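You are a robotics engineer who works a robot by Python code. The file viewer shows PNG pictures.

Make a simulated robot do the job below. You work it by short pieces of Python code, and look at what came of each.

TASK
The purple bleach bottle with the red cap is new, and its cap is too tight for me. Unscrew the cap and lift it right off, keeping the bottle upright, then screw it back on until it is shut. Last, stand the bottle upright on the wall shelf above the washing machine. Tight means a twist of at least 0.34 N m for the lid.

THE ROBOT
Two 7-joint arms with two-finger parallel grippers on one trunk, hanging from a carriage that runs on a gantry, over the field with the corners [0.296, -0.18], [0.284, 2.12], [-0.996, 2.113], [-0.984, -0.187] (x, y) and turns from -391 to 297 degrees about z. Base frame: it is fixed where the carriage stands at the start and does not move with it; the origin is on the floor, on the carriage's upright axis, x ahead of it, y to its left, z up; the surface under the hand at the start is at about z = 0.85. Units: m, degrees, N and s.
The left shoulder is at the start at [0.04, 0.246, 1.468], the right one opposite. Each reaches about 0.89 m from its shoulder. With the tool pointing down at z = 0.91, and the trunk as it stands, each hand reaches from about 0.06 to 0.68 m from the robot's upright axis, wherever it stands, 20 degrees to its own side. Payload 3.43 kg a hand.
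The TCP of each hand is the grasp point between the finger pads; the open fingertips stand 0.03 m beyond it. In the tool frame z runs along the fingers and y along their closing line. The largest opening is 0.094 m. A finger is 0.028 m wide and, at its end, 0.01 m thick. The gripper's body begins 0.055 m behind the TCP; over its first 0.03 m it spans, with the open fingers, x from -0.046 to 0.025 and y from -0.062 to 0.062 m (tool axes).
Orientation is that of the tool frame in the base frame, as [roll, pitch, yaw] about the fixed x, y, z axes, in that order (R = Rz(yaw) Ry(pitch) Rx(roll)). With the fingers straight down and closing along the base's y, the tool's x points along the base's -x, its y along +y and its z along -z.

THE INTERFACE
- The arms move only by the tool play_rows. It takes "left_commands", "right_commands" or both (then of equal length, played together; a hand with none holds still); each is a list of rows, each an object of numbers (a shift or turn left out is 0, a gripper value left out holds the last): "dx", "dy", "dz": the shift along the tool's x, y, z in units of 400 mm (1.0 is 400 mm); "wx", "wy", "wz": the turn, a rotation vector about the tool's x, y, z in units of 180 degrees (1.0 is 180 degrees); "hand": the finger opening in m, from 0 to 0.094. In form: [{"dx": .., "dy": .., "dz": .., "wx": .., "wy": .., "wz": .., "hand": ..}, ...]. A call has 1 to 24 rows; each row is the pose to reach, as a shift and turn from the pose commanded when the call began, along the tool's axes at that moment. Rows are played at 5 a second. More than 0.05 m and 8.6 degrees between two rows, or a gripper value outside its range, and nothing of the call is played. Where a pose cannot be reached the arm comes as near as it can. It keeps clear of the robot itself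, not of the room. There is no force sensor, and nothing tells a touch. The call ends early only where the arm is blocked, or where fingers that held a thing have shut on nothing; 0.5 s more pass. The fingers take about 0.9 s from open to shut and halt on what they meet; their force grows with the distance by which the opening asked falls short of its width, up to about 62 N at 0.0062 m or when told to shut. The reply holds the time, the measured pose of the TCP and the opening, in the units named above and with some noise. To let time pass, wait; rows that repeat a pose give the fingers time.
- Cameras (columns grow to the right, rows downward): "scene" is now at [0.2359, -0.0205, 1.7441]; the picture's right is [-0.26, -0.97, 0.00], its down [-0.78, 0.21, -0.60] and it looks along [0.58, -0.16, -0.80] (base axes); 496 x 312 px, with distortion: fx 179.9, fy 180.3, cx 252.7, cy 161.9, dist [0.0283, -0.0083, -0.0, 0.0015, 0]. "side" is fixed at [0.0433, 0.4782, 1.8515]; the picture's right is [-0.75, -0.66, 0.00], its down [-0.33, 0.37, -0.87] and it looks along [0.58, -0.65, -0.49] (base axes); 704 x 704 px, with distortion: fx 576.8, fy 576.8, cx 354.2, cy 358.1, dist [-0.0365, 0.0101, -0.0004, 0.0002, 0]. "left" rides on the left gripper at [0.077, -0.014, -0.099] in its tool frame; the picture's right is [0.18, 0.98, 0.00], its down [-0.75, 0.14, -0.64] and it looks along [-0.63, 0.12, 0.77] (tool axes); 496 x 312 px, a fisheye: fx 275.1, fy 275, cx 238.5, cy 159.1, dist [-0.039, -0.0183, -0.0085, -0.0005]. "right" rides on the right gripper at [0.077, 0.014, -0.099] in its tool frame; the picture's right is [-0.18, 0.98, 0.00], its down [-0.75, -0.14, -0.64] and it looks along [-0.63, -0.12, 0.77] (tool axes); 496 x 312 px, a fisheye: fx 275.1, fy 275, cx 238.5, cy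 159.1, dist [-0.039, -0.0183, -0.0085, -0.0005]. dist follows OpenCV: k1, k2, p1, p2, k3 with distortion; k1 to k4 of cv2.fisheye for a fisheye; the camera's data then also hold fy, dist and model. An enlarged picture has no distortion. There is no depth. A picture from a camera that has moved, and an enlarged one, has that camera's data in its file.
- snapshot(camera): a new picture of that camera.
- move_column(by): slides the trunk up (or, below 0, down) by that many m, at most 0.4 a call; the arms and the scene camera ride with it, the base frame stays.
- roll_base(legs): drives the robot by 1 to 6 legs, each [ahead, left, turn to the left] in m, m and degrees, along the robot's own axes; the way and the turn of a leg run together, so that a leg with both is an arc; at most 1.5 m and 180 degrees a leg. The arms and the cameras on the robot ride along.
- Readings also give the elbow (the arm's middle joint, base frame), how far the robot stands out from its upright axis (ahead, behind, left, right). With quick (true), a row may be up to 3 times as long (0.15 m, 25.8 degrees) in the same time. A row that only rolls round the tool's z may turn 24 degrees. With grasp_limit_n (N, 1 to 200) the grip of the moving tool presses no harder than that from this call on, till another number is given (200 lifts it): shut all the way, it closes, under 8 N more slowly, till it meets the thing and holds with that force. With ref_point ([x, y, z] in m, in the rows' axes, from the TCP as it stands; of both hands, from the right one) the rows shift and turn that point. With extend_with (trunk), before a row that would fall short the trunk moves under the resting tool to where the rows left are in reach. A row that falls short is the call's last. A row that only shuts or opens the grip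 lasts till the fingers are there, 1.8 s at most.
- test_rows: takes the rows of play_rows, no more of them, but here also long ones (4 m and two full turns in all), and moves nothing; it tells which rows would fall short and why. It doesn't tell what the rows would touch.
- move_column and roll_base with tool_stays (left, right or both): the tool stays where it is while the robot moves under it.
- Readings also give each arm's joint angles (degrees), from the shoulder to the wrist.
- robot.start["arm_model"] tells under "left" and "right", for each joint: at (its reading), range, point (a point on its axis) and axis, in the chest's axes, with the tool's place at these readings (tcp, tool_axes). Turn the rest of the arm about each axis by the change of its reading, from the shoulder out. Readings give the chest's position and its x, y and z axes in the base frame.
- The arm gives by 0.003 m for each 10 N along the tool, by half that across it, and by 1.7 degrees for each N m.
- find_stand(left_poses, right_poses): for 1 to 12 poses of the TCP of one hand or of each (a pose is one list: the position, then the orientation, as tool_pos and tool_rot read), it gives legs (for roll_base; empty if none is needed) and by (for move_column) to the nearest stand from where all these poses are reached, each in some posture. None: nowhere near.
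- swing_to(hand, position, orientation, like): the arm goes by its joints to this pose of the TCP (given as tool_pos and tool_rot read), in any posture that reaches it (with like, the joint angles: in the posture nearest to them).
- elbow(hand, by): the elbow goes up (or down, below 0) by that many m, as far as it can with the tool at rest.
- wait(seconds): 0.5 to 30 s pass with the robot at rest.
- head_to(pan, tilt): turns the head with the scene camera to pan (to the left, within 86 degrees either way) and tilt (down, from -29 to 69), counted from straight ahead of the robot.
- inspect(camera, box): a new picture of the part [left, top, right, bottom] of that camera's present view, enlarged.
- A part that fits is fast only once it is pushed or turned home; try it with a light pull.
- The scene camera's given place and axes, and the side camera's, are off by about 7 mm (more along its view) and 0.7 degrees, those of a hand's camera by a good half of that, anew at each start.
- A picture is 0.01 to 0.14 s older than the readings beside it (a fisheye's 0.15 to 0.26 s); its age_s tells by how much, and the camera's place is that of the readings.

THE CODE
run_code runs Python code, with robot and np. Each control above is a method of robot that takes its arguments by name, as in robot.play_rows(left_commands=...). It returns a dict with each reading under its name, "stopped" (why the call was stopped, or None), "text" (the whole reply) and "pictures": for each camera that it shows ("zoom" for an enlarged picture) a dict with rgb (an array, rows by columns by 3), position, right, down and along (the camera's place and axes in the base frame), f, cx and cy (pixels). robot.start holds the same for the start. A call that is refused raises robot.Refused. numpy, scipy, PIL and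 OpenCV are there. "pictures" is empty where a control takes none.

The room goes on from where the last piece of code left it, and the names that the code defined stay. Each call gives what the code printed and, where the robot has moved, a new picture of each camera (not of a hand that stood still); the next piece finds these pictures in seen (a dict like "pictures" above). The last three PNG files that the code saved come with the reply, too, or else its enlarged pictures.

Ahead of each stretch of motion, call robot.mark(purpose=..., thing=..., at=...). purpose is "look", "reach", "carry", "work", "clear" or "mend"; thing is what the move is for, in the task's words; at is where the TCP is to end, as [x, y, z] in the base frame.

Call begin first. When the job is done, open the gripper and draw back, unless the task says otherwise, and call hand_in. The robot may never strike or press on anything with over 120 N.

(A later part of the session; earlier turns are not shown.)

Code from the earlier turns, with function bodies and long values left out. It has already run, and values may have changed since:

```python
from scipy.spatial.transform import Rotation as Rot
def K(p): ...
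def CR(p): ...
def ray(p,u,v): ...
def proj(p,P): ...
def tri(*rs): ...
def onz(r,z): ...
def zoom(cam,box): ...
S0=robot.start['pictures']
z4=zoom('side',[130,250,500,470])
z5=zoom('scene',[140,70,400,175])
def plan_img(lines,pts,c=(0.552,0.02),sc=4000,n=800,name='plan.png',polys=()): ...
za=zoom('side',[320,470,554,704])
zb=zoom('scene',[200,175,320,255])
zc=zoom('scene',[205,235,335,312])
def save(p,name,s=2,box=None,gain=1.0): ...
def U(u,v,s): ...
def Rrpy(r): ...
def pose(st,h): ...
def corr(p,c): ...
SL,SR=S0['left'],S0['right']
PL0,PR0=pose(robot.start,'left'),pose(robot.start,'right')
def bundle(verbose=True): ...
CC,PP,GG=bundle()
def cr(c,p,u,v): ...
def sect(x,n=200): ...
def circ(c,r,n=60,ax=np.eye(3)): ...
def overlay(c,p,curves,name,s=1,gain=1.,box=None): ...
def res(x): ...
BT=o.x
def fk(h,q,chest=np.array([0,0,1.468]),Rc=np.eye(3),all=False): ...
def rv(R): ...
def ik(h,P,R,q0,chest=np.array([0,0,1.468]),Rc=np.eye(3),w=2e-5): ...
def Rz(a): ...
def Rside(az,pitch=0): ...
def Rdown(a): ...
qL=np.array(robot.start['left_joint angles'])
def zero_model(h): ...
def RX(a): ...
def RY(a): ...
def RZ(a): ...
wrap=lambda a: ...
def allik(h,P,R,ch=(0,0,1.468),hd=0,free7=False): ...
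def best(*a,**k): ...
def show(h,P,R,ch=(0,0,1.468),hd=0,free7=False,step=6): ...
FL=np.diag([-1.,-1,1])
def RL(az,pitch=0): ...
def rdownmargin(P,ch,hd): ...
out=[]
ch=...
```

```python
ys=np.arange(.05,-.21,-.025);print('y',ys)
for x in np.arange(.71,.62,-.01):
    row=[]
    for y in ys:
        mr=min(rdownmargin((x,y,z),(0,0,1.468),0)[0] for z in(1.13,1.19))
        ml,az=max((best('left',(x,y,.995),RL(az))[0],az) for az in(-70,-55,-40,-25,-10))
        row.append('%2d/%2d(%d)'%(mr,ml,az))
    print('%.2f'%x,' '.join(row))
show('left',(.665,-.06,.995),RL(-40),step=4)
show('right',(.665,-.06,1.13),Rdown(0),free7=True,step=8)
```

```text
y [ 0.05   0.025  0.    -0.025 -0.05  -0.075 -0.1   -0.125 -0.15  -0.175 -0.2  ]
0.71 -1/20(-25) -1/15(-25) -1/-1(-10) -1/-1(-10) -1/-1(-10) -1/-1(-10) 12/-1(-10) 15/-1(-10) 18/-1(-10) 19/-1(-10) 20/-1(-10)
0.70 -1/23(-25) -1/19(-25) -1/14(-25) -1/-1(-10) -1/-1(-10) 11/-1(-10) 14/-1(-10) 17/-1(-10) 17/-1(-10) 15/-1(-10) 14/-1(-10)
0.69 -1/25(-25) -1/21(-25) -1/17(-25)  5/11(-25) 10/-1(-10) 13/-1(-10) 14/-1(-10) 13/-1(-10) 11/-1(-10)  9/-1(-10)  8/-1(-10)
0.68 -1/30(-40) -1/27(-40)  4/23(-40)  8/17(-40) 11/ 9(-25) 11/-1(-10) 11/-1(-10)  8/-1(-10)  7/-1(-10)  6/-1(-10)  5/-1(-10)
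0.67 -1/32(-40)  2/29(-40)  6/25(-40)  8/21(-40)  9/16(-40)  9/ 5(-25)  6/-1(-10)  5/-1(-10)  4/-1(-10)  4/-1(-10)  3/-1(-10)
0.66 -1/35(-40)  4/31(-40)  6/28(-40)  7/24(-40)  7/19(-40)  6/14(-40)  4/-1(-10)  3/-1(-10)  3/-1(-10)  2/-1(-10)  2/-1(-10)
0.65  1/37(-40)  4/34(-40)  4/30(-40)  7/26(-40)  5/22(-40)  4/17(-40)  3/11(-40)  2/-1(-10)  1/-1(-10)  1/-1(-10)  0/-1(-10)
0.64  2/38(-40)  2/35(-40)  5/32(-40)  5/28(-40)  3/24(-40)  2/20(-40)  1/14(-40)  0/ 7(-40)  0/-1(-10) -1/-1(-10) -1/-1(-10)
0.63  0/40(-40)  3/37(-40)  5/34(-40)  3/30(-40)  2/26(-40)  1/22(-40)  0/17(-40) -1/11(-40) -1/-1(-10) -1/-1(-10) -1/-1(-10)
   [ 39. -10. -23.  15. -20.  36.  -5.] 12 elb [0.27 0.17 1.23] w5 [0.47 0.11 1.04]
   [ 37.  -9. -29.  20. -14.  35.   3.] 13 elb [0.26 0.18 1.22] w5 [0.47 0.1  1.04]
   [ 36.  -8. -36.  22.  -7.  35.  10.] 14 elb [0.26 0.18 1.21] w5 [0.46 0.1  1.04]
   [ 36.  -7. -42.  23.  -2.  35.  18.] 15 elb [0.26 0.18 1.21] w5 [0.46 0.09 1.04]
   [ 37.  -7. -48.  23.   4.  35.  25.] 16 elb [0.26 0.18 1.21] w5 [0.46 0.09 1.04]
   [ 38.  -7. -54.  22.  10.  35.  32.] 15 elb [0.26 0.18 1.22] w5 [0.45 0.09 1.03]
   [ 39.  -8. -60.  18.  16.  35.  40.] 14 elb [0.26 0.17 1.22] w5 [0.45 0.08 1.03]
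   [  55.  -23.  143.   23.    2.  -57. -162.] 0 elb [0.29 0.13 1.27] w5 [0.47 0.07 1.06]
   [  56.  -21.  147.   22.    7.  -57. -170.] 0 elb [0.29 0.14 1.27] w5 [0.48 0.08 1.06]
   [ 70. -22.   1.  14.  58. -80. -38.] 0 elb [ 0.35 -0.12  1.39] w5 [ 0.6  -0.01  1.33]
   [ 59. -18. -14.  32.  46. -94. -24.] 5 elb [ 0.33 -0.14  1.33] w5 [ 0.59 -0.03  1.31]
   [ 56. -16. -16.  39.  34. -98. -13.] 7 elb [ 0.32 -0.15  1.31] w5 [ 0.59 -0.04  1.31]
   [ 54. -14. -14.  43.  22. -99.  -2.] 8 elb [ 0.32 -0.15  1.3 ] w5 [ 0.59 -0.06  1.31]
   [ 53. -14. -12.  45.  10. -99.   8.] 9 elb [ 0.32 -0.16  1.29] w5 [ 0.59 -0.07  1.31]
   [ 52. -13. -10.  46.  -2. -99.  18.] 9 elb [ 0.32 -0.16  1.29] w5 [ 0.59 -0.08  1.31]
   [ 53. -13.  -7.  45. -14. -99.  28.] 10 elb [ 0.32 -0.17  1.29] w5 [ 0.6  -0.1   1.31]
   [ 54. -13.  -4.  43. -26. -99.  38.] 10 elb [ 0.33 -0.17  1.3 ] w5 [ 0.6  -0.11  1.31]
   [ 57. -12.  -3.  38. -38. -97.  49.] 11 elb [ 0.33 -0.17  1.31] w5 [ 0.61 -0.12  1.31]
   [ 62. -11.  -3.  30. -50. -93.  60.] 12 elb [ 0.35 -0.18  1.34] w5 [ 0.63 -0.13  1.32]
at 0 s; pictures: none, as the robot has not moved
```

```python
CMD={'left':(np.array([.565,.1503,1.0]),Rdown(0)),'right':(np.array([.495,-.318,1.0]),Rdown(0))}
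def rows(h,poses,hand=None):
    P0,R0=CMD[h];out=[]
    for i,(P,R) in enumerate(poses):
        d=R0.T@(np.array(P)-P0)/.4;w=rv(R0.T@R)/np.pi
        r=dict(zip(['dx','dy','dz','wx','wy','wz'],map(float,np.r_[d,w])))
        g=hand[i] if isinstance(hand,(list,np.ndarray)) else hand
        if g is not None: r['hand']=float(g)
        out.append(r)
    return out
for W in[(.653,-.015),(.645,0),(.66,-.03)]:
    t=robot.test_rows(left_commands=rows('left',[((W[0],W[1]+.1,.995),RL(-40,45)),((*W,.995),RL(-45)),((*W,.995),RL(-45))]),right_commands=rows('right',[((W[0],W[1]-.1,1.17),Rdown(0)),((*W,1.13),Rdown(0)),((*W,1.2),Rdown(0))]))
    print(W,t)
```

```text
(0.653, -0.015) {'stopped': None, 'text': "right hand would fall short: row 1, 2 (row 1: the arm would meet the robot's body; short by 0.259 m and 0.0 degrees; another posture of the arm reaches the last pose; with extend_with the robot looks for a place from which the rows are in reach)", 'right hand would fall short': "row 1, 2 (row 1: the arm would meet the robot's body; short by 0.259 m and 0.0 degrees; another posture of the arm reaches the last pose; with extend_with the robot looks for a place from which the rows are in reach)", 'pictures': {}}
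(0.645, 0) {'stopped': None, 'text': "right hand would fall short: row 1, 2 (row 1: the arm would meet the robot's body; short by 0.266 m and 0.0 degrees; another posture of the arm reaches the last pose; with extend_with the robot looks for a place from which the rows are in reach)", 'right hand would fall short': "row 1, 2 (row 1: the arm would meet the robot's body; short by 0.266 m and 0.0 degrees; another posture of the arm reaches the last pose; with extend_with the robot looks for a place from which the rows are in reach)", 'pictures': {}}
(0.66, -0.03) {'stopped': None, 'text': "right hand would fall short: row 1, 2 (row 1: the arm would meet the robot's body; short by 0.253 m and 0.0 degrees; another posture of the arm reaches the last pose; with extend_with the robot looks for a place from which the rows are in reach)", 'right hand would fall short': "row 1, 2 (row 1: the arm would meet the robot's body; short by 0.253 m and 0.0 degrees; another posture of the arm reaches the last pose; with extend_with the robot looks for a place from which the rows are in reach)", 'pictures': {}}
at 0 s; pictures: scene, side
```

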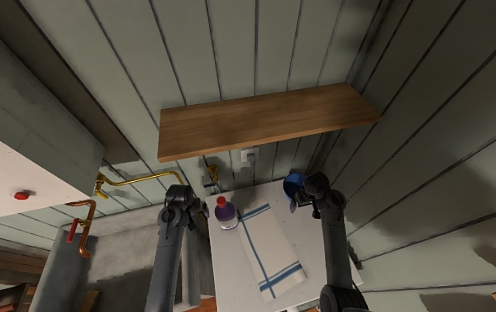

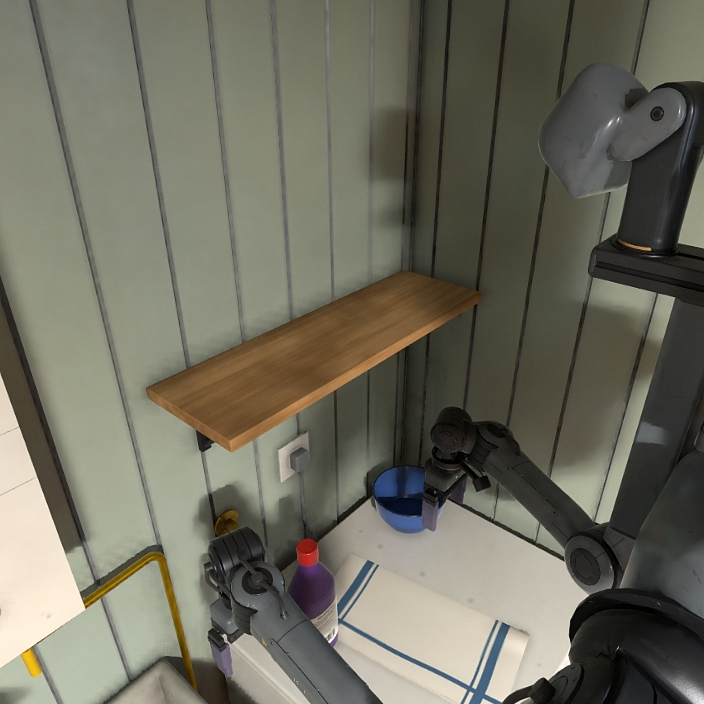

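```python
def T(l=None,r=None):
    k={}
    if l:k['left_commands']=rows('left',l)
    if r:k['right_commands']=rows('right',r)
    return robot.test_rows(**k)['text'][:260]
for a in(0,-90,90):
    for W in[(.653,-.015),(.66,-.1)]:
        print(a,W,T(r=[((.6,-.25,1.0),Rdown(a)),((.65,-.18,1.08),Rdown(a)),((*W,1.11),Rdown(a)),((*W,1.13),Rdown(a)),((*W,1.15),Rdown(a)),((*W,1.17),Rdown(a)),((*W,1.19),Rdown(a)),((*W,1.21),Rdown(a))]))
```

```text
0 (0.653, -0.015) every row is in reach
0 (0.66, -0.1) every row is in reach
-90 (0.653, -0.015) every row is in reach
-90 (0.66, -0.1) every row is in reach
90 (0.653, -0.015) right hand would fall short: row 1, 2, 3, 4, 5, 6, 7, 8 (row 1: the arm would meet the robot's body; short by 0.116 m and 84.0 degrees; another posture of the arm reaches the last pose; with extend_with the robot looks for a place from which the rows are in re
90 (0.66, -0.1) right hand would fall short: row 1, 2, 3, 4, 5, 6, 7, 8 (row 1: the arm would meet the robot's body; short by 0.116 m and 84.0 degrees; another posture of the arm reaches the last pose; with extend_with the robot looks for a place from which the rows are in re
at 0 s; pictures: scene, side
```

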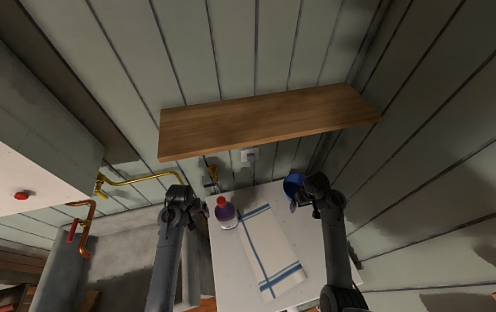

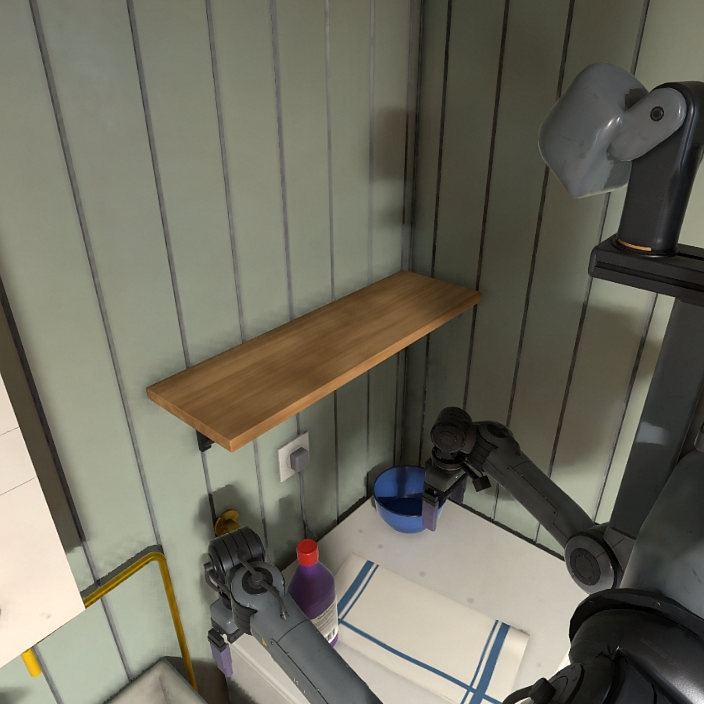

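```python
for W,z in[((.653,-.015),1.13),((.66,-.03),1.12),((.67,-.04),1.12),((.68,-.06),1.12),((.69,-.08),1.12),((.65,-.04),1.05)]:
    ps=[((.6,-.25,1.0),Rdown(-60)),((*W,z),Rdown(-140))]+[((*W,z),Rdown(a)) for a in range(-120,181,20)]
    t=robot.test_rows(right_commands=rows('right',ps))['text']
    print(W,z,np.round(rdownmargin((*W,z),(0,0,1.468),0)[1]),t[:230])
```

```text
(0.653, -0.015) 1.13 [ 63. -14.  -6.  26. -50. -91.  65.] every row is in reach
(0.66, -0.03) 1.12 [ 66. -12.  -9.  21. -50. -86.  64.] every row is in reach
(0.67, -0.04) 1.12 [ 69. -12. -10.  16. -45. -83.  59.] every row is in reach
(0.68, -0.06) 1.12 [ 68. -10.  -9.  17. -40. -84.  53.] every row is in reach
(0.69, -0.08) 1.12 [ 68.  -9.  -7.  17. -34. -84.  46.] every row is in reach
(0.65, -0.04) 1.05 [ 59. -11. -14.  23. -39. -80.  55.] every row is in reach
at 0 s; pictures: scene, side
```

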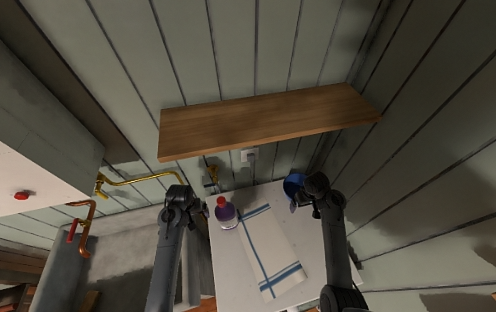

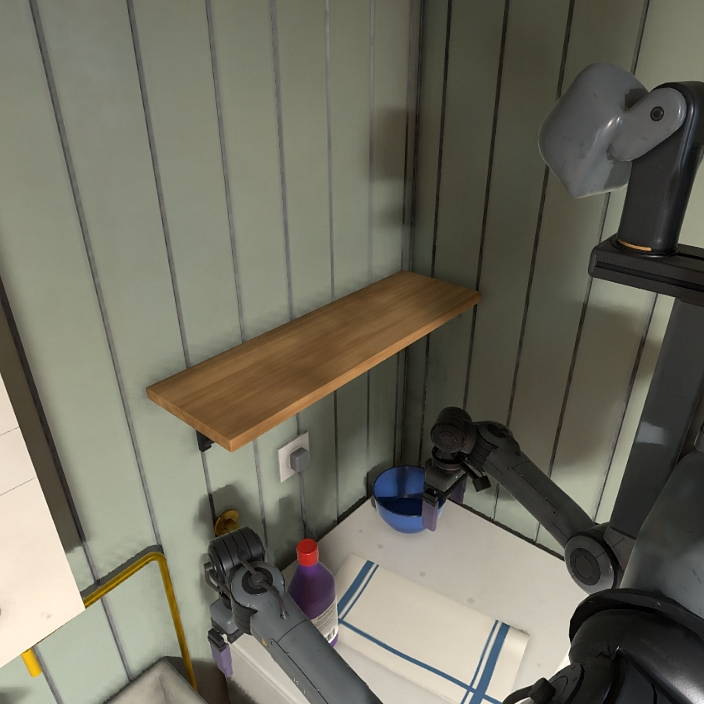

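```python
for W,z,a0,a1 in[((.655,-.02),1.135,-150,200),((.655,-.02),1.135,-170,220),((.655,-.02),1.15,-140,180),((.655,-.02),1.165,-140,180),((.64,-.02),1.135,-140,180),((.665,-.03),1.135,-140,180),((.655,0.0),1.135,-140,180)]:
    ps=[((.52,-.3,1.0),Rdown(-30)),((.6,-.25,1.05),Rdown(-60)),((W[0],W[1]-.03,z+.05),Rdown(a0+10)),((*W,z),Rdown(a0))]+[((*W,z),Rdown(a)) for a in np.linspace(a0,a1,13)[1:]]+[((*W,z+d),Rdown(a1)) for d in(.03,.06,.08)]
    pl=[((W[0],W[1]+.14,.995),RL(-40,45))]+[((*W,.995),RL(-45))]*(len(ps)-1)
    print(W,z,a0,a1,T(l=pl,r=ps))
```

```text
(0.655, -0.02) 1.135 -150 200 every row is in reach
(0.655, -0.02) 1.135 -170 220 every row is in reach
(0.655, -0.02) 1.15 -140 180 every row is in reach
(0.655, -0.02) 1.165 -140 180 every row is in reach
(0.64, -0.02) 1.135 -140 180 every row is in reach
(0.665, -0.03) 1.135 -140 180 every row is in reach
(0.655, 0.0) 1.135 -140 180 every row is in reach
at 0 s; pictures: scene, side
```

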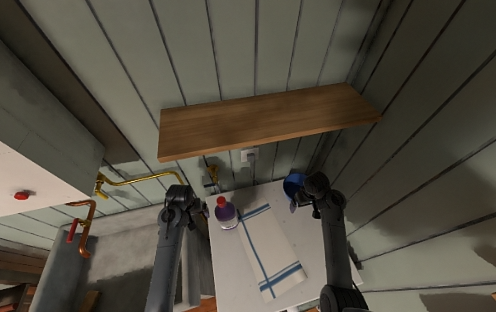

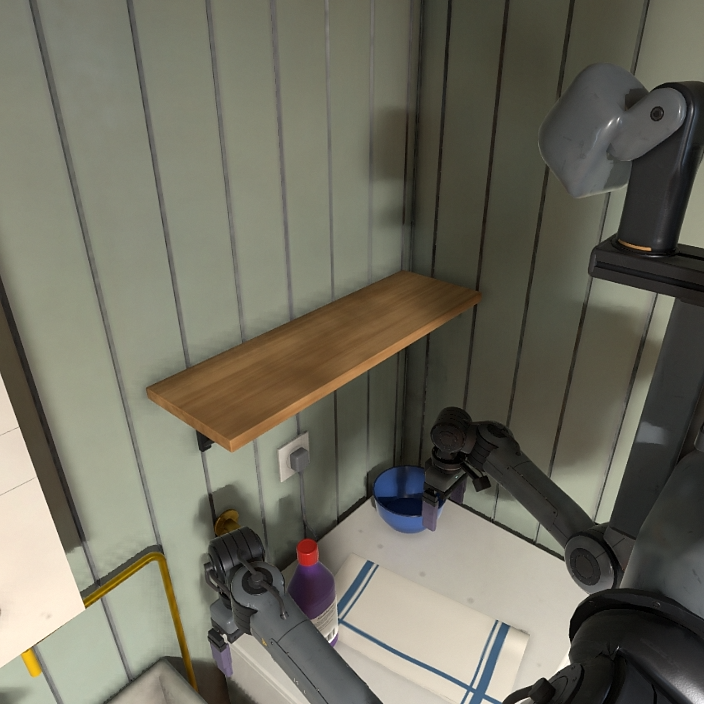

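```python
print('sink corner',tri(cr('left',SL,*U(690,475,2.5)),cr('side',S0['side'],165,658)))
print('boiler corner',tri(cr('side',S0['side'],86,611),cr('scene',S0['scene'],92,199)))
print('pipe bend',tri(cr('side',S0['side'],158,556),cr('scene',S0['scene'],176,173)))
from scipy.spatial.transform import Slerp
def box(x,y,z,n=5): return np.array([(a,b,c) for a in np.linspace(*x,n) for b in np.linspace(*y,n) for c in np.linspace(*z,n)])
def handpts(h,g=.094):
    s=-1 if h=='left' else 1;g=g/2
    return np.vstack([box((-.014,.014),(g,g+.011),(0,.03)),box((-.014,.014),(-g-.011,-g),(0,.03)),box((-.014,.014),(g,g+.018),(-.07,0)),box((-.014,.014),(-g-.018,-g),(-.07,0)),
      box((-.046,.025),(-.062,.062),(-.11,-.055),7),box((.06,.105),(s*.014-.018,s*.014+.018),(-.125,-.088)),box((-.045,.045),(-.05,.05),(-.235,-.11))])
def dbottle(X):
    q=np.abs(X[:,:2]-[.551,.020])-[.034-.022,.044-.022];d=np.linalg.norm(np.maximum(q,0),axis=1)-.022
    return np.where(X[:,2]>1.115,np.hypot(np.maximum(d,0),X[:,2]-1.115),d)
Rb0=Rot.from_rotvec([BT[6],0,0]).as_matrix()
RG_=Rb0@RL(-90);PG=np.array([.5511,.017,.848])+Rb0@[0,0,.134]
print(PG,RG_)
def bez(C,t):
    C=[np.array(c,float) for c in C]
    while len(C)>1:C=[a*(1-t)+b*t for a,b in zip(C,C[1:])]
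    return C[0]
def slerp(A,B,t): return Rot.from_rotvec(rv(B@A.T)*t).as_matrix()@A
def ease(n,a=.2):
    t=(np.arange(n)+.5)/n;v=np.minimum(1,np.minimum(t,1-t)/a+.15);s=np.cumsum(v);return s/s[-1]
PRE=PG-RG_[:,2]*.095
P0,R0=CMD['left']
path=[(bez([P0,P0+[-.01,.035,0],PRE+[0,.05,0],PRE],t),slerp(R0,RG_,t)) for t in ease(19)]
q=qL
for P,R in path:
    X=P+handpts('left')@R.T;q,e=ik('left',P,R,q,np.array([0,0,1.468]),Rz(-14))
    print(P,round(dbottle(X).min(),3),X[:,2].min().round(3),X[:,0].max().round(3),np.round(q),round(e,4),round(best('left',P,R,hd=-14)[0]))
```

```text
sink corner (array([0.7363, 0.227 , 0.8516]), [0.0015701592936051602, 0.0015701592936050344])
boiler corner (array([0.5634, 0.3611, 1.2749]), [0.0008748317882578194, 0.0008748317882578175])
pipe bend (array([0.7309, 0.193 , 1.0996]), [0.0016173489997010463, 0.0016173489997012458])
[0.5511 0.0201 0.982 ] [[ 0.      1.      0.    ]
 [-0.0234  0.     -0.9997]
 [-0.9997 -0.      0.0234]]
[0.5645 0.1521 1.    ] 0.023 0.968 0.611 [  14.   -1.    8.   89.   -8. -101.   13.] 0.0 26
[0.5635 0.1552 0.9998] 0.026 0.966 0.61 [ 12.  -3.  12.  91. -10. -99.   9.] 0.0 29
[0.5622 0.1592 0.9994] 0.03 0.961 0.609 [ 11.  -6.  17.  93. -13. -96.   3.] 0.0 34
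[0.5606 0.1631 0.9986] 0.034 0.957 0.608 [ 11. -11.  26.  95. -17. -92.  -5.] 0.0 39
[0.5592 0.1658 0.9974] 0.036 0.952 0.608 [ 13. -17.  36.  96. -22. -90. -14.] 0.0 45
[0.5579 0.1674 0.996 ] 0.037 0.948 0.607 [ 17. -23.  47.  96. -27. -89. -24.] 0.0 48
[0.5567 0.1679 0.9944] 0.037 0.945 0.607 [ 26. -23.  67.  90. -65. -90.  -7.] 0.0 49
[0.5557 0.1673 0.9926] 0.038 0.943 0.608 [ 35. -23.  83.  86. -77. -93. -11.] 0.0 50
[0.5547 0.1657 0.9908] 0.037 0.942 0.611 [ 44. -22.  99.  82. -80. -99. -24.] 0.0 52
[0.5539 0.1632 0.9889] 0.037 0.941 0.614 [  50.  -20.  111.   79.  -80. -105.  -37.] 0.0 55
[0.5532 0.1597 0.9871] 0.038 0.941 0.615 [  54.  -16.  120.   75.  -78. -110.  -47.] 0.0 58
[0.5526 0.1553 0.9854] 0.038 0.936 0.616 [  55.  -13.  126.   70.  -75. -115.  -56.] 0.0 62
[0.5521 0.15   0.9837] 0.039 0.921 0.617 [  54.  -13.  124.   69.  -61. -115.  -72.] 0.0 67
[0.5517 0.1439 0.9823] 0.039 0.908 0.616 [  52.  -14.  118.   67.  -42. -115.  -91.] 0.0 70
[0.5514 0.1369 0.9812] 0.037 0.896 0.617 [  47.  -15.  103.   65.   -6. -115. -122.] 0.0004 63
[0.5512 0.1292 0.9803] 0.036 0.886 0.617 [  46.  -12.  101.   57.    0. -115. -130.] 0.0086 55
[0.5511 0.1225 0.9799] 0.035 0.879 0.617 [  45.   -8.  101.   47.    0. -115. -134.] 0.0121 47
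[0.5511 0.1177 0.9798] 0.034 0.874 0.616 [  44.    2.   85.   27.   42. -115. -172.] 0.0079 41
[0.5511 0.1151 0.9797] 0.033 0.872 0.616 [  44.    3.   85.   25.   40. -115. -172.] 0.0058 39
at 0 s; pictures: none, as the robot has not moved
```

```python
def lpath(P0,n=21):
    out=[]
    for t in ease(n,.12):
        az,pt=bez([(0,90),(-3,42),(-40,8),(-90,np.degrees(BT[6]))],t)
        out.append((bez([P0,P0+[.01,.035,.01],PRE+[0.01,.06,0.012],PRE],t),RL(az,pt)))
    return out
def steps(h,ps):
    a=[CMD[h]]+list(ps);return max(np.linalg.norm(np.array(a[i+1][0])-a[i][0]) for i in range(len(ps))),max(np.degrees(np.linalg.norm(rv(a[i+1][1]@a[i][1].T))) for i in range(len(ps)))
path=lpath(P0);print(steps('left',path),path[-1][1]-RG_)
q=qL
for P,R in path:
    X=P+handpts('left')@R.T;q,e=ik('left',P,R,q,np.array([0,0,1.468]),Rz(-14))
    print(P,round(dbottle(X).min(),3),X[:,2].min().round(3),X[:,0].max().round(3),np.round(q),round(e,4))
```

```text
(np.float64(0.008494936461509426), np.float64(7.743255406840843)) [[ 0.  0. -0.]
 [ 0.  0. -0.]
 [-0.  0.  0.]]
[0.5655 0.1522 1.0005] 0.023 0.97 0.609 [  13.    0.    6.   89.   -8. -100.   15.] 0.0
[0.5665 0.1558 1.0014] 0.027 0.97 0.605 [ 10.   1.   6.  93.  -8. -95.  15.] 0.0
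[0.5675 0.1601 1.0023] 0.031 0.97 0.6 [  6.   3.   5.  97.  -8. -88.  15.] 0.0
[0.5681 0.1637 1.0028] 0.035 0.97 0.596 [  2.   4.   4. 100.  -8. -81.  15.] 0.0
[0.5684 0.1665 1.0029] 0.037 0.97 0.601 [ -2.   5.   4. 103.  -9. -73.  14.] 0.0
[0.5684 0.1685 1.0026] 0.039 0.97 0.606 [ -5.   5.   5. 104. -10. -64.  13.] 0.0
[0.5682 0.1698 1.0021] 0.04 0.97 0.61 [ -8.   6.   7. 105. -13. -56.  12.] 0.0
[0.5677 0.1704 1.0012] 0.041 0.971 0.614 [-10.   6.   8. 105. -17. -47.  12.] 0.0
[0.567  0.1701 1.0002] 0.042 0.971 0.617 [-12.   7.  10. 103. -22. -38.  12.] 0.0
[0.5661 0.1691 0.9989] 0.039 0.957 0.62 [-13.   9.  11. 101. -26. -28.  12.] 0.0
[0.565  0.1673 0.9973] 0.037 0.945 0.623 [-13.  11.  12.  98. -30. -19.  11.] 0.0
[0.5637 0.1648 0.9957] 0.034 0.933 0.624 [-12.  13.  12.  94. -35. -11.  10.] 0.0
[0.5624 0.1615 0.9939] 0.032 0.922 0.625 [-11.  16.  12.  90. -39.  -2.   9.] 0.0
[0.5609 0.1573 0.992 ] 0.03 0.913 0.626 [ -8.  18.  11.  84. -44.   6.   7.] 0.0
[0.5594 0.1524 0.99  ] 0.029 0.904 0.625 [ -5.  22.   8.  77. -49.  15.   4.] 0.0
[0.5578 0.1468 0.9879] 0.029 0.896 0.624 [  0.  25.   4.  69. -54.  23.   1.] 0.0
[0.5561 0.1403 0.9859] 0.031 0.889 0.622 [  7.  28.  -4.  59. -60.  32.  -4.] 0.0
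[0.5545 0.133  0.9839] 0.031 0.883 0.619 [ 18.  32. -18.  47. -64.  43.  -9.] 0.0
[0.5528 0.1249 0.9819] 0.032 0.878 0.617 [ 30.  34. -45.  38. -58.  63.  -6.] 0.0
[0.5516 0.1183 0.9804] 0.033 0.874 0.617 [ 37.  33. -63.  32. -49.  76.   0.] 0.0
[0.5511 0.1151 0.9797] 0.033 0.872 0.616 [ 40.  31. -70.  29. -45.  81.   4.] 0.0
at 0 s; pictures: none, as the robot has not moved
```

```python
robot.mark(purpose='reach',thing='purple bleach bottle',at=[float(v) for v in PG])
st=robot.roll_base(legs=[[0,0,-14]],tool_stays='both')
print(st['text'])
for h in CMD: CMD[h]=pose(st,h)
path=lpath(CMD['left'][0])
print(T(l=path+[(PG,RG_)]))
```

```text
t: 2.5
left_tool_pos: [0.5657, 0.15, 0.9998]
left_tool_rot: [-179.6, 0.0, 179.5]
left_finger_gap: 0.0941
left_joint angles: [14.1, 0.0, 7.1, 87.6, -7.3, -101.6, 14.0]
left_elbow: [0.2083, 0.2042, 1.1486]
right_tool_pos: [0.4943, -0.3197, 1.0001]
right_tool_rot: [-179.9, -0.3, 179.9]
right_finger_gap: 0.094
right_joint angles: [25.0, -4.1, 3.9, 72.2, -38.0, -99.0, 21.8]
right_elbow: [0.1524, -0.2681, 1.1751]
trunk travel left (down, up): [-0.781, 0.0]
robot x, y, heading: [-0.0003, 0.0015, -14.2]
stands out: [0.612, 0.094, 0.347, 0.308]
chest position: [0.0008, 0.0012, 1.4682]
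chest axes: [[0.9695, -0.2449, 0.0001], [0.2449, 0.9695, 0.0], [-0.0001, 0.0001, 1.0]]
head pan, tilt: [-15.1, 53.4]
every row is in reach
at 3 s; pictures: scene, side
```

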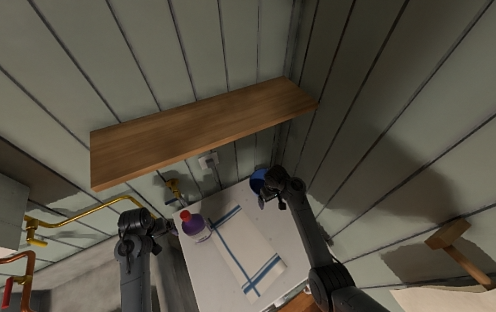

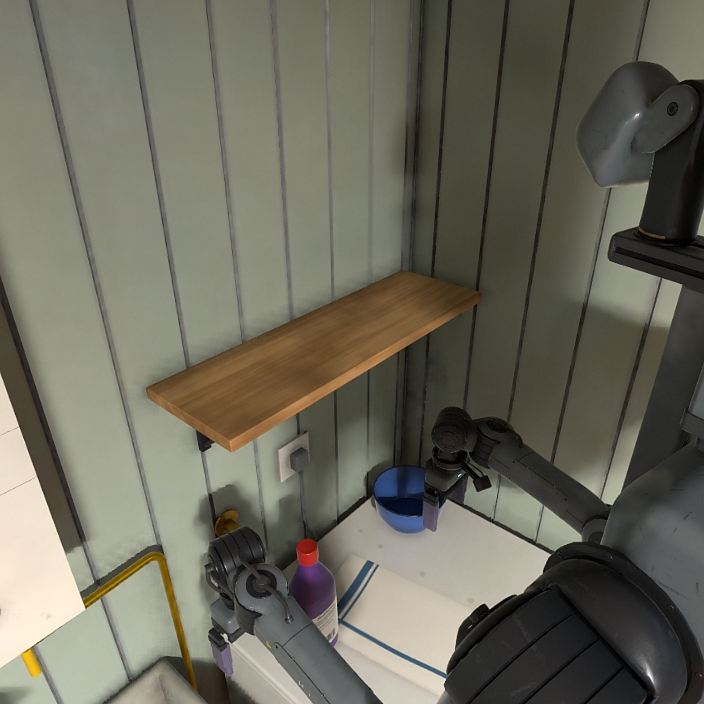

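```python
LOG=[]
def play(l=None,r=None,lh=None,rh=None,**kw):
    global st
    k=dict(kw)
    if l:k['left_commands']=rows('left',l,lh)
    if r:k['right_commands']=rows('right',r,rh)
    st=robot.play_rows(**k)
    if l:CMD['left']=(np.array(l[-1][0],float),l[-1][1])
    if r:CMD['right']=(np.array(r[-1][0],float),r[-1][1])
    LOG.append((dict(CMD),{a:b for a,b in st.items() if a!='pictures'}))
    rep();return st
KNOWN=set(robot.start.keys())
def rep():
    print('t',st['t'],'stopped',st['stopped'],'chest',st['chest position'],{a:b for a,b in st.items() if a not in KNOWN})
    for h in CMD:
        P,R=pose(st,h);print(' ',h,P,st[h+'_tool_rot'],'gap',st[h+'_finger_gap'],'err mm',np.round((P-CMD[h][0])*1000,1),'deg',np.round(np.degrees(rv(R@CMD[h][1].T)),2),'q',st[h+'_joint angles'])
play(l=path,lh=.094)
p1=st['pictures']['left'];PL1=pose(st,'left')
zs=zoom('side',[200,500,400,700]);zh=zoom('scene',[160,195,225,255])
save(p1,'a.png',2,gain=1.5);save(zs,'b.png',1);save(zh,'c.png',2,gain=1.5)
```

```text
t 7.2 stopped None chest [0.0007, 0.0011, 1.4682] {"left joints allow a turn about the tool's z of": [260.0, -180.0]}
  left [0.551  0.1147 0.9804] [16.5, 88.6, -73.5] gap 0.0941 err mm [-0.1 -0.4  0.7] deg [-0.  -0.4  0. ] q [41.2, 29.8, -71.3, 26.3, -49.0, 82.1, -0.6]
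  right [ 0.4944 -0.3198  1.0002] [-179.9, -0.3, 179.8] gap 0.094 err mm [ 0.1 -0.1  0.1] deg [-0.  -0.  -0.1] q [24.9, -4.1, 3.9, 72.2, -38.0, -99.0, 21.8]
Traceback (most recent call last):
  File "code23", line 19, in <module>
    p1=st['pictures']['left'];PL1=pose(st,'left')
       ~~~~~~~~~~~~~~^^^^^^^^
KeyError: 'left'
at 7 s; pictures: scene, left, side
```

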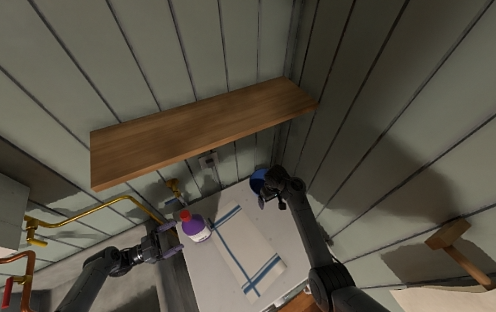

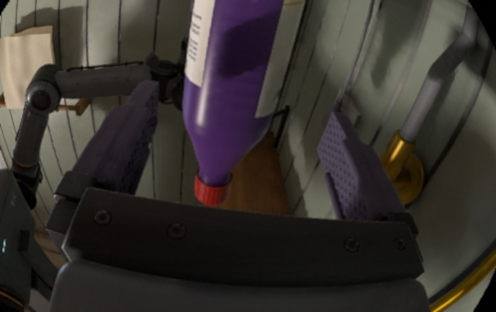

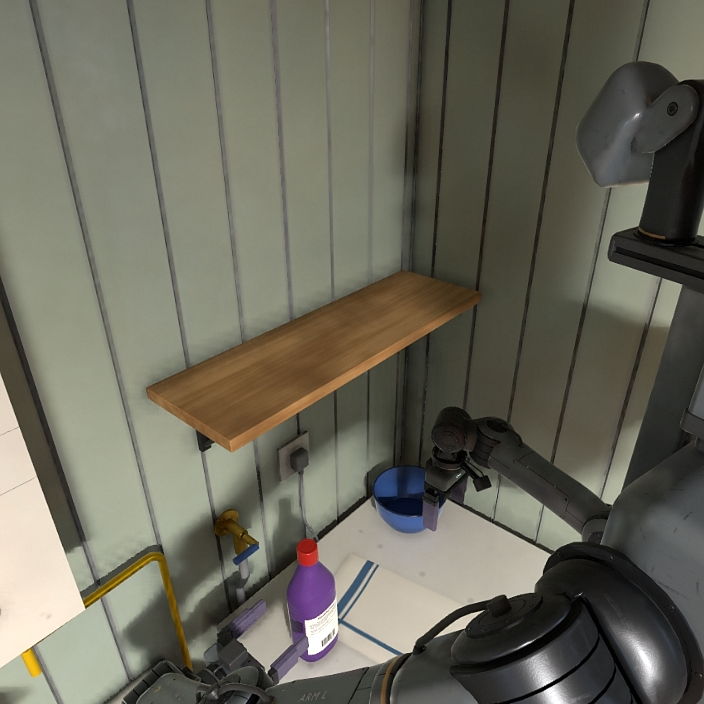

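```python
p1=seen['left'];PL1=pose(st,'left');S1=dict(seen)
zs=zoom('side',[200,520,380,700]);zh=zoom('scene',[150,200,225,262])
def bottle_curves(base,Rb,zs=(.006,.06,.134,.16)):
    Q=sect([0,0,*BT[2:6]])
    return [base+np.c_[Q,np.full(200,z)]@Rb.T for z in zs]+[circ(base+Rb@[0,0,z],r,ax=Rb) for z,r in((.2655,.017),(.2395,.0178))]
def finger_curves(P,R,g):
    return [P+np.array([(-.014,s*g/2,-.04),(-.014,s*g/2,.03),(.014,s*g/2,.03),(.014,s*g/2,-.04)])@R.T for s in(1,-1)]
B0=np.array([BT[0],BT[1],.848]);RB0=Rot.from_rotvec([BT[6],BT[7],0]).as_matrix()
cv=bottle_curves(B0,RB0)+finger_curves(*PL1,.094)
overlay('left',p1,cv,'a.png',2.5,1.5);overlay('side',zs,cv,'b.png',1.5);overlay('scene',zh,cv,'c.png',2.5,1.5)
```

```text
at 7 s; pictures: a.png, b.png, c.png
```

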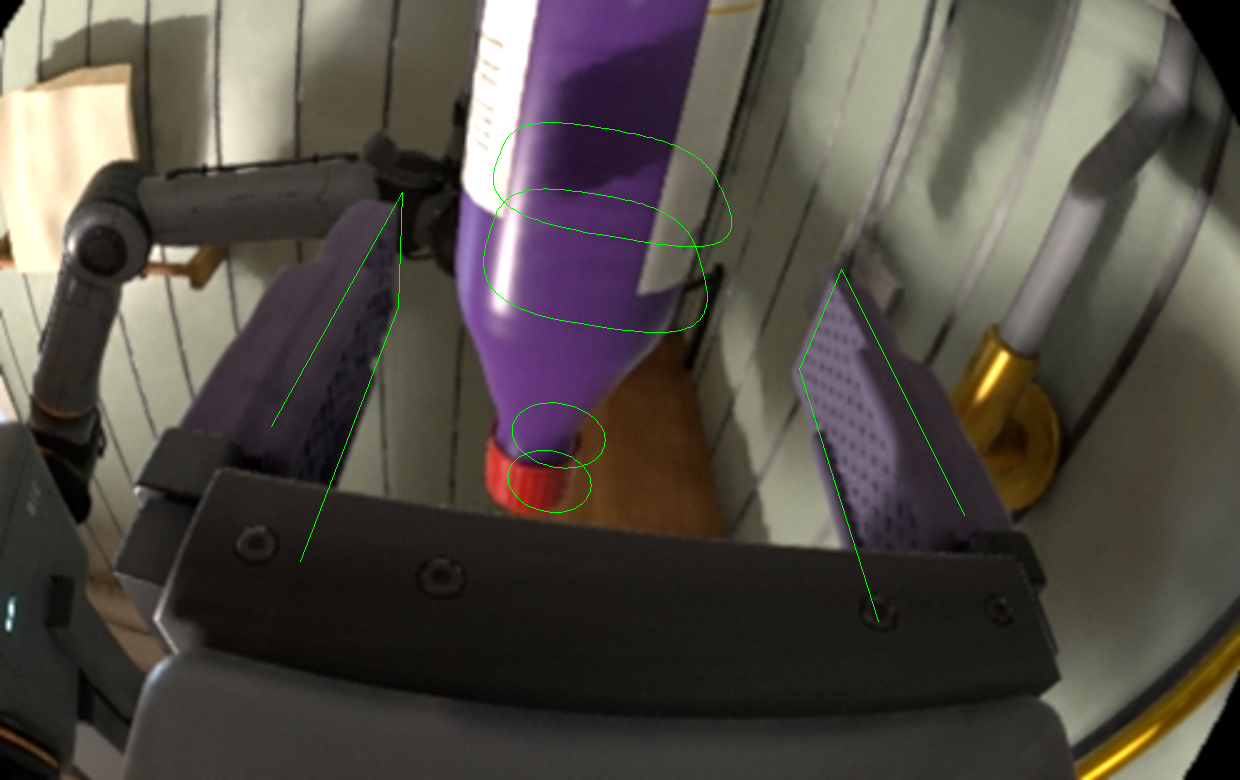

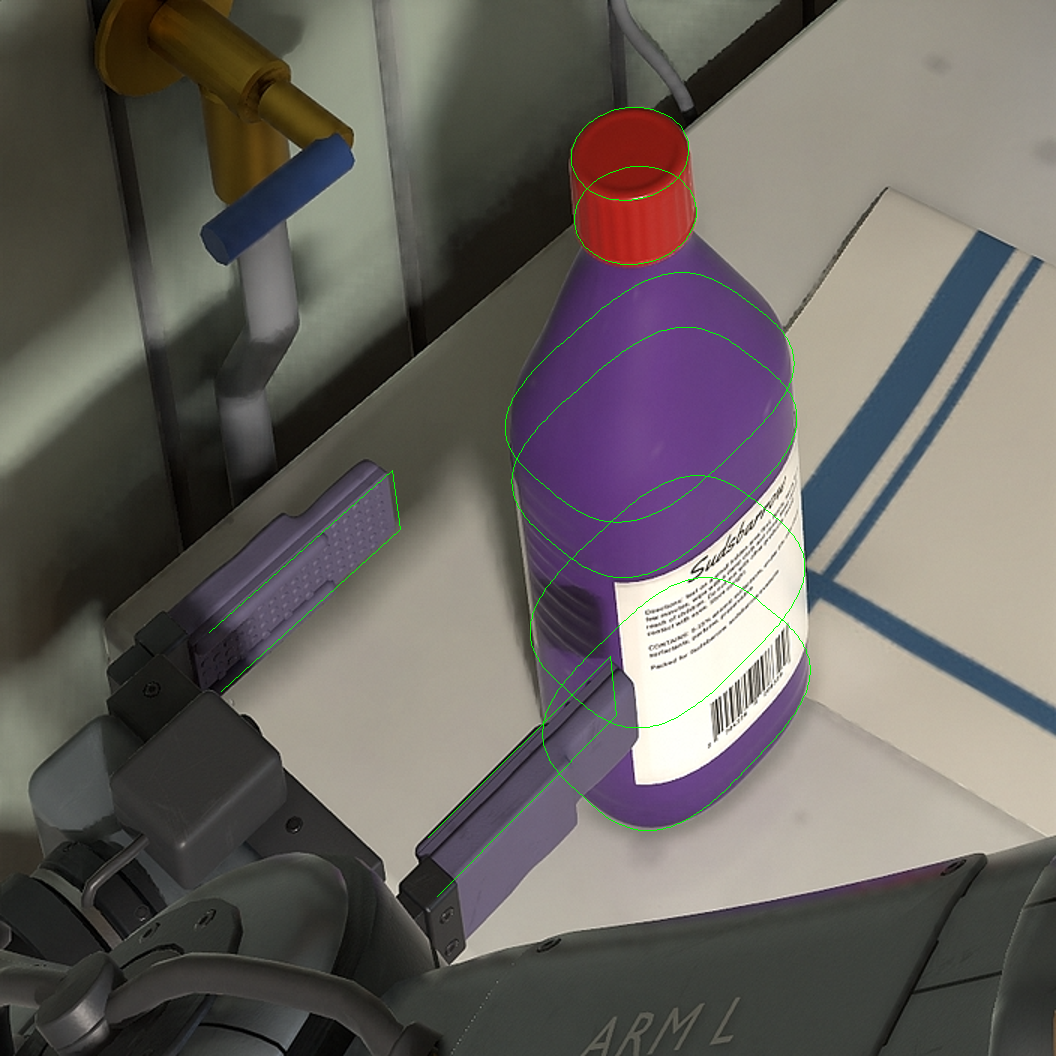

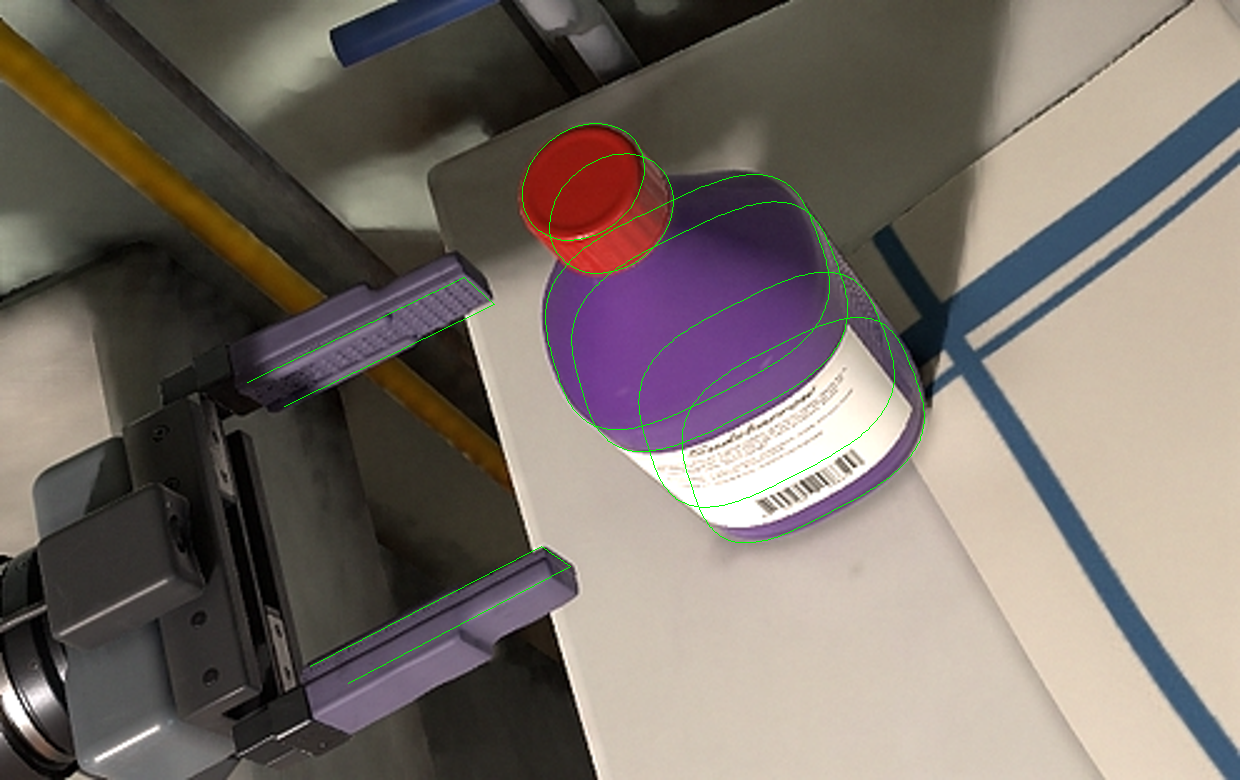

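```python
r=robot.snapshot(camera='left');p1b=r['pictures']['left'];print(r['text'])
for p in(p1,p1b):print({a:b for a,b in p.items() if a!='rgb'})
overlay('left',p1b,cv,'a.png',2.5,1.5)
```

```text
taken
{'position': array([0.5373, 0.2122, 0.9024]), 'right': array([ 0.9842, -0.0046, -0.1774]), 'down': array([0.1364, 0.6592, 0.7395]), 'along': array([ 0.1136, -0.7519,  0.6494]), 'f': 275.1, 'cx': 238.5, 'cy': 159.1, 'fy': 275.0, 'dist': array([-0.039 , -0.0183, -0.0085, -0.0005]), 'model': 'fisheye', 'age_s': 0.209}
{'position': array([0.5373, 0.2122, 0.9024]), 'right': array([ 0.9842, -0.0046, -0.1774]), 'down': array([0.1364, 0.6592, 0.7395]), 'along': array([ 0.1136, -0.7519,  0.6494]), 'f': 275.1, 'cx': 238.5, 'cy': 159.1, 'fy': 275.0, 'dist': array([-0.039 , -0.0183, -0.0085, -0.0005]), 'model': 'fisheye', 'age_s': 0.209}
at 7 s; pictures: a.png
```

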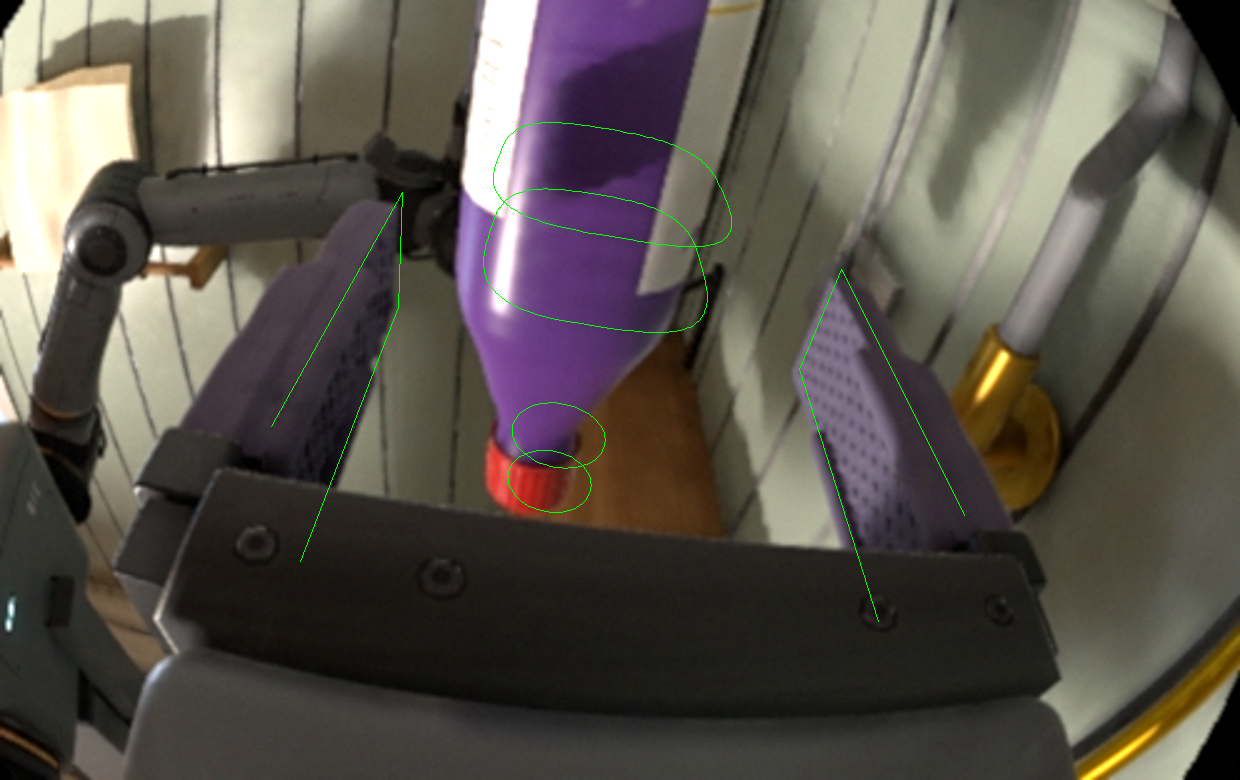

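```python
ch=np.array(st['chest position']);Rc=np.array(st['chest axes']).T
pts=fk('right',st['right_joint angles'],ch,Rc,True)[2]
sh=[PP[n]-[0,0,.02] for n in('hFL','hFR','hBR','hBL')]
edge=np.vstack([np.linspace(sh[i],sh[i+1],20) for i in range(3)])
overlay('left',p1b,cv+[[pts[3]],[pts[4]],[pts[5]],edge],'a.png',2.5,2.2)
print(fk('left',st['left_joint angles'],ch,Rc),PL1)
```

```text
(array([0.5522, 0.1149, 0.9812]), array([[ 0.0088,  0.9999, -0.0007],
       [-0.0241, -0.0005, -0.9997],
       [-0.9997,  0.0088,  0.024 ]])) (array([0.551 , 0.1147, 0.9804]), array([[ 0.0069,  1.    , -0.0001],
       [-0.0234,  0.0001, -0.9997],
       [-0.9997,  0.0069,  0.0234]]))
at 7 s; pictures: a.png
```

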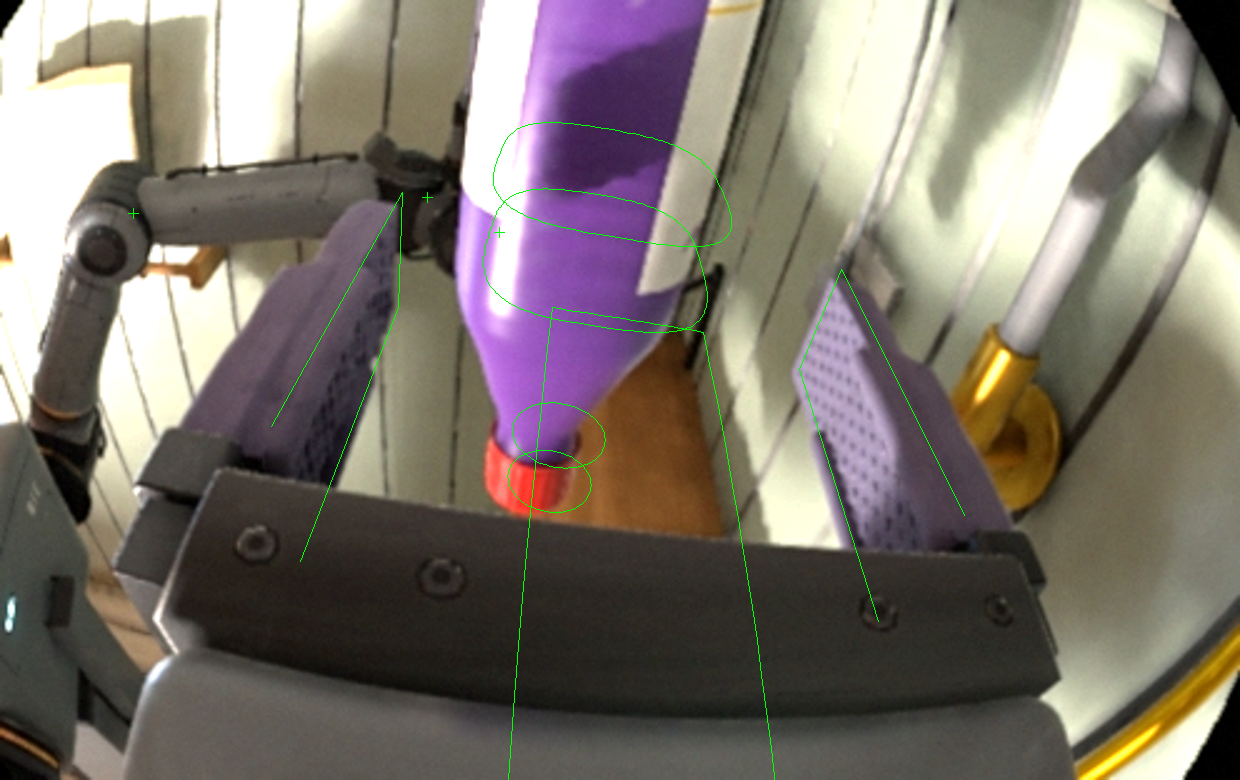

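```python
CMD['left']=(PRE+[0,-.0002,.0005],Rot.from_rotvec([0,np.radians(-.4),0]).as_matrix()@RG_)
Pa,Ra=CMD['left']
Pg=PG+[0,0,-.001]
ps=[(Pa+(Pg-Pa)*t,Ra) for t in ease(7,.35)]+[(Pg,Ra)]*2
play(l=ps,lh=[.094]*8+[0],grasp_limit_n=50)
zs=zoom('side',[220,520,400,700]);zh=zoom('scene',[160,200,230,262])
cv=bottle_curves(B0,RB0)+finger_curves(*pose(st,'left'),st['left_finger_gap'])
overlay('side',zs,cv,'b.png',1.5);overlay('scene',zh,cv,'c.png',2.5,1.5)
```

```text
t 10.1 stopped None chest [0.0007, 0.0012, 1.4682] {"left joints allow a turn about the tool's z of": [260.0, -180.0]}
  left [0.5499 0.0195 0.9805] [12.4, 88.7, -77.6] gap 0.0737 err mm [-1.2 -0.6 -0.5] deg [0.07 0.12 0.  ] q [40.1, 22.4, -61.3, 27.6, -51.9, 69.3, -2.5]
  right [ 0.4944 -0.3196  1.0001] [-179.9, -0.3, 179.8] gap 0.094 err mm [0.1 0.1 0. ] deg [-0.  -0.  -0.1] q [25.0, -4.1, 3.9, 72.2, -38.0, -99.0, 21.8]
at 10 s; pictures: scene, left, side, b.png, c.png
```

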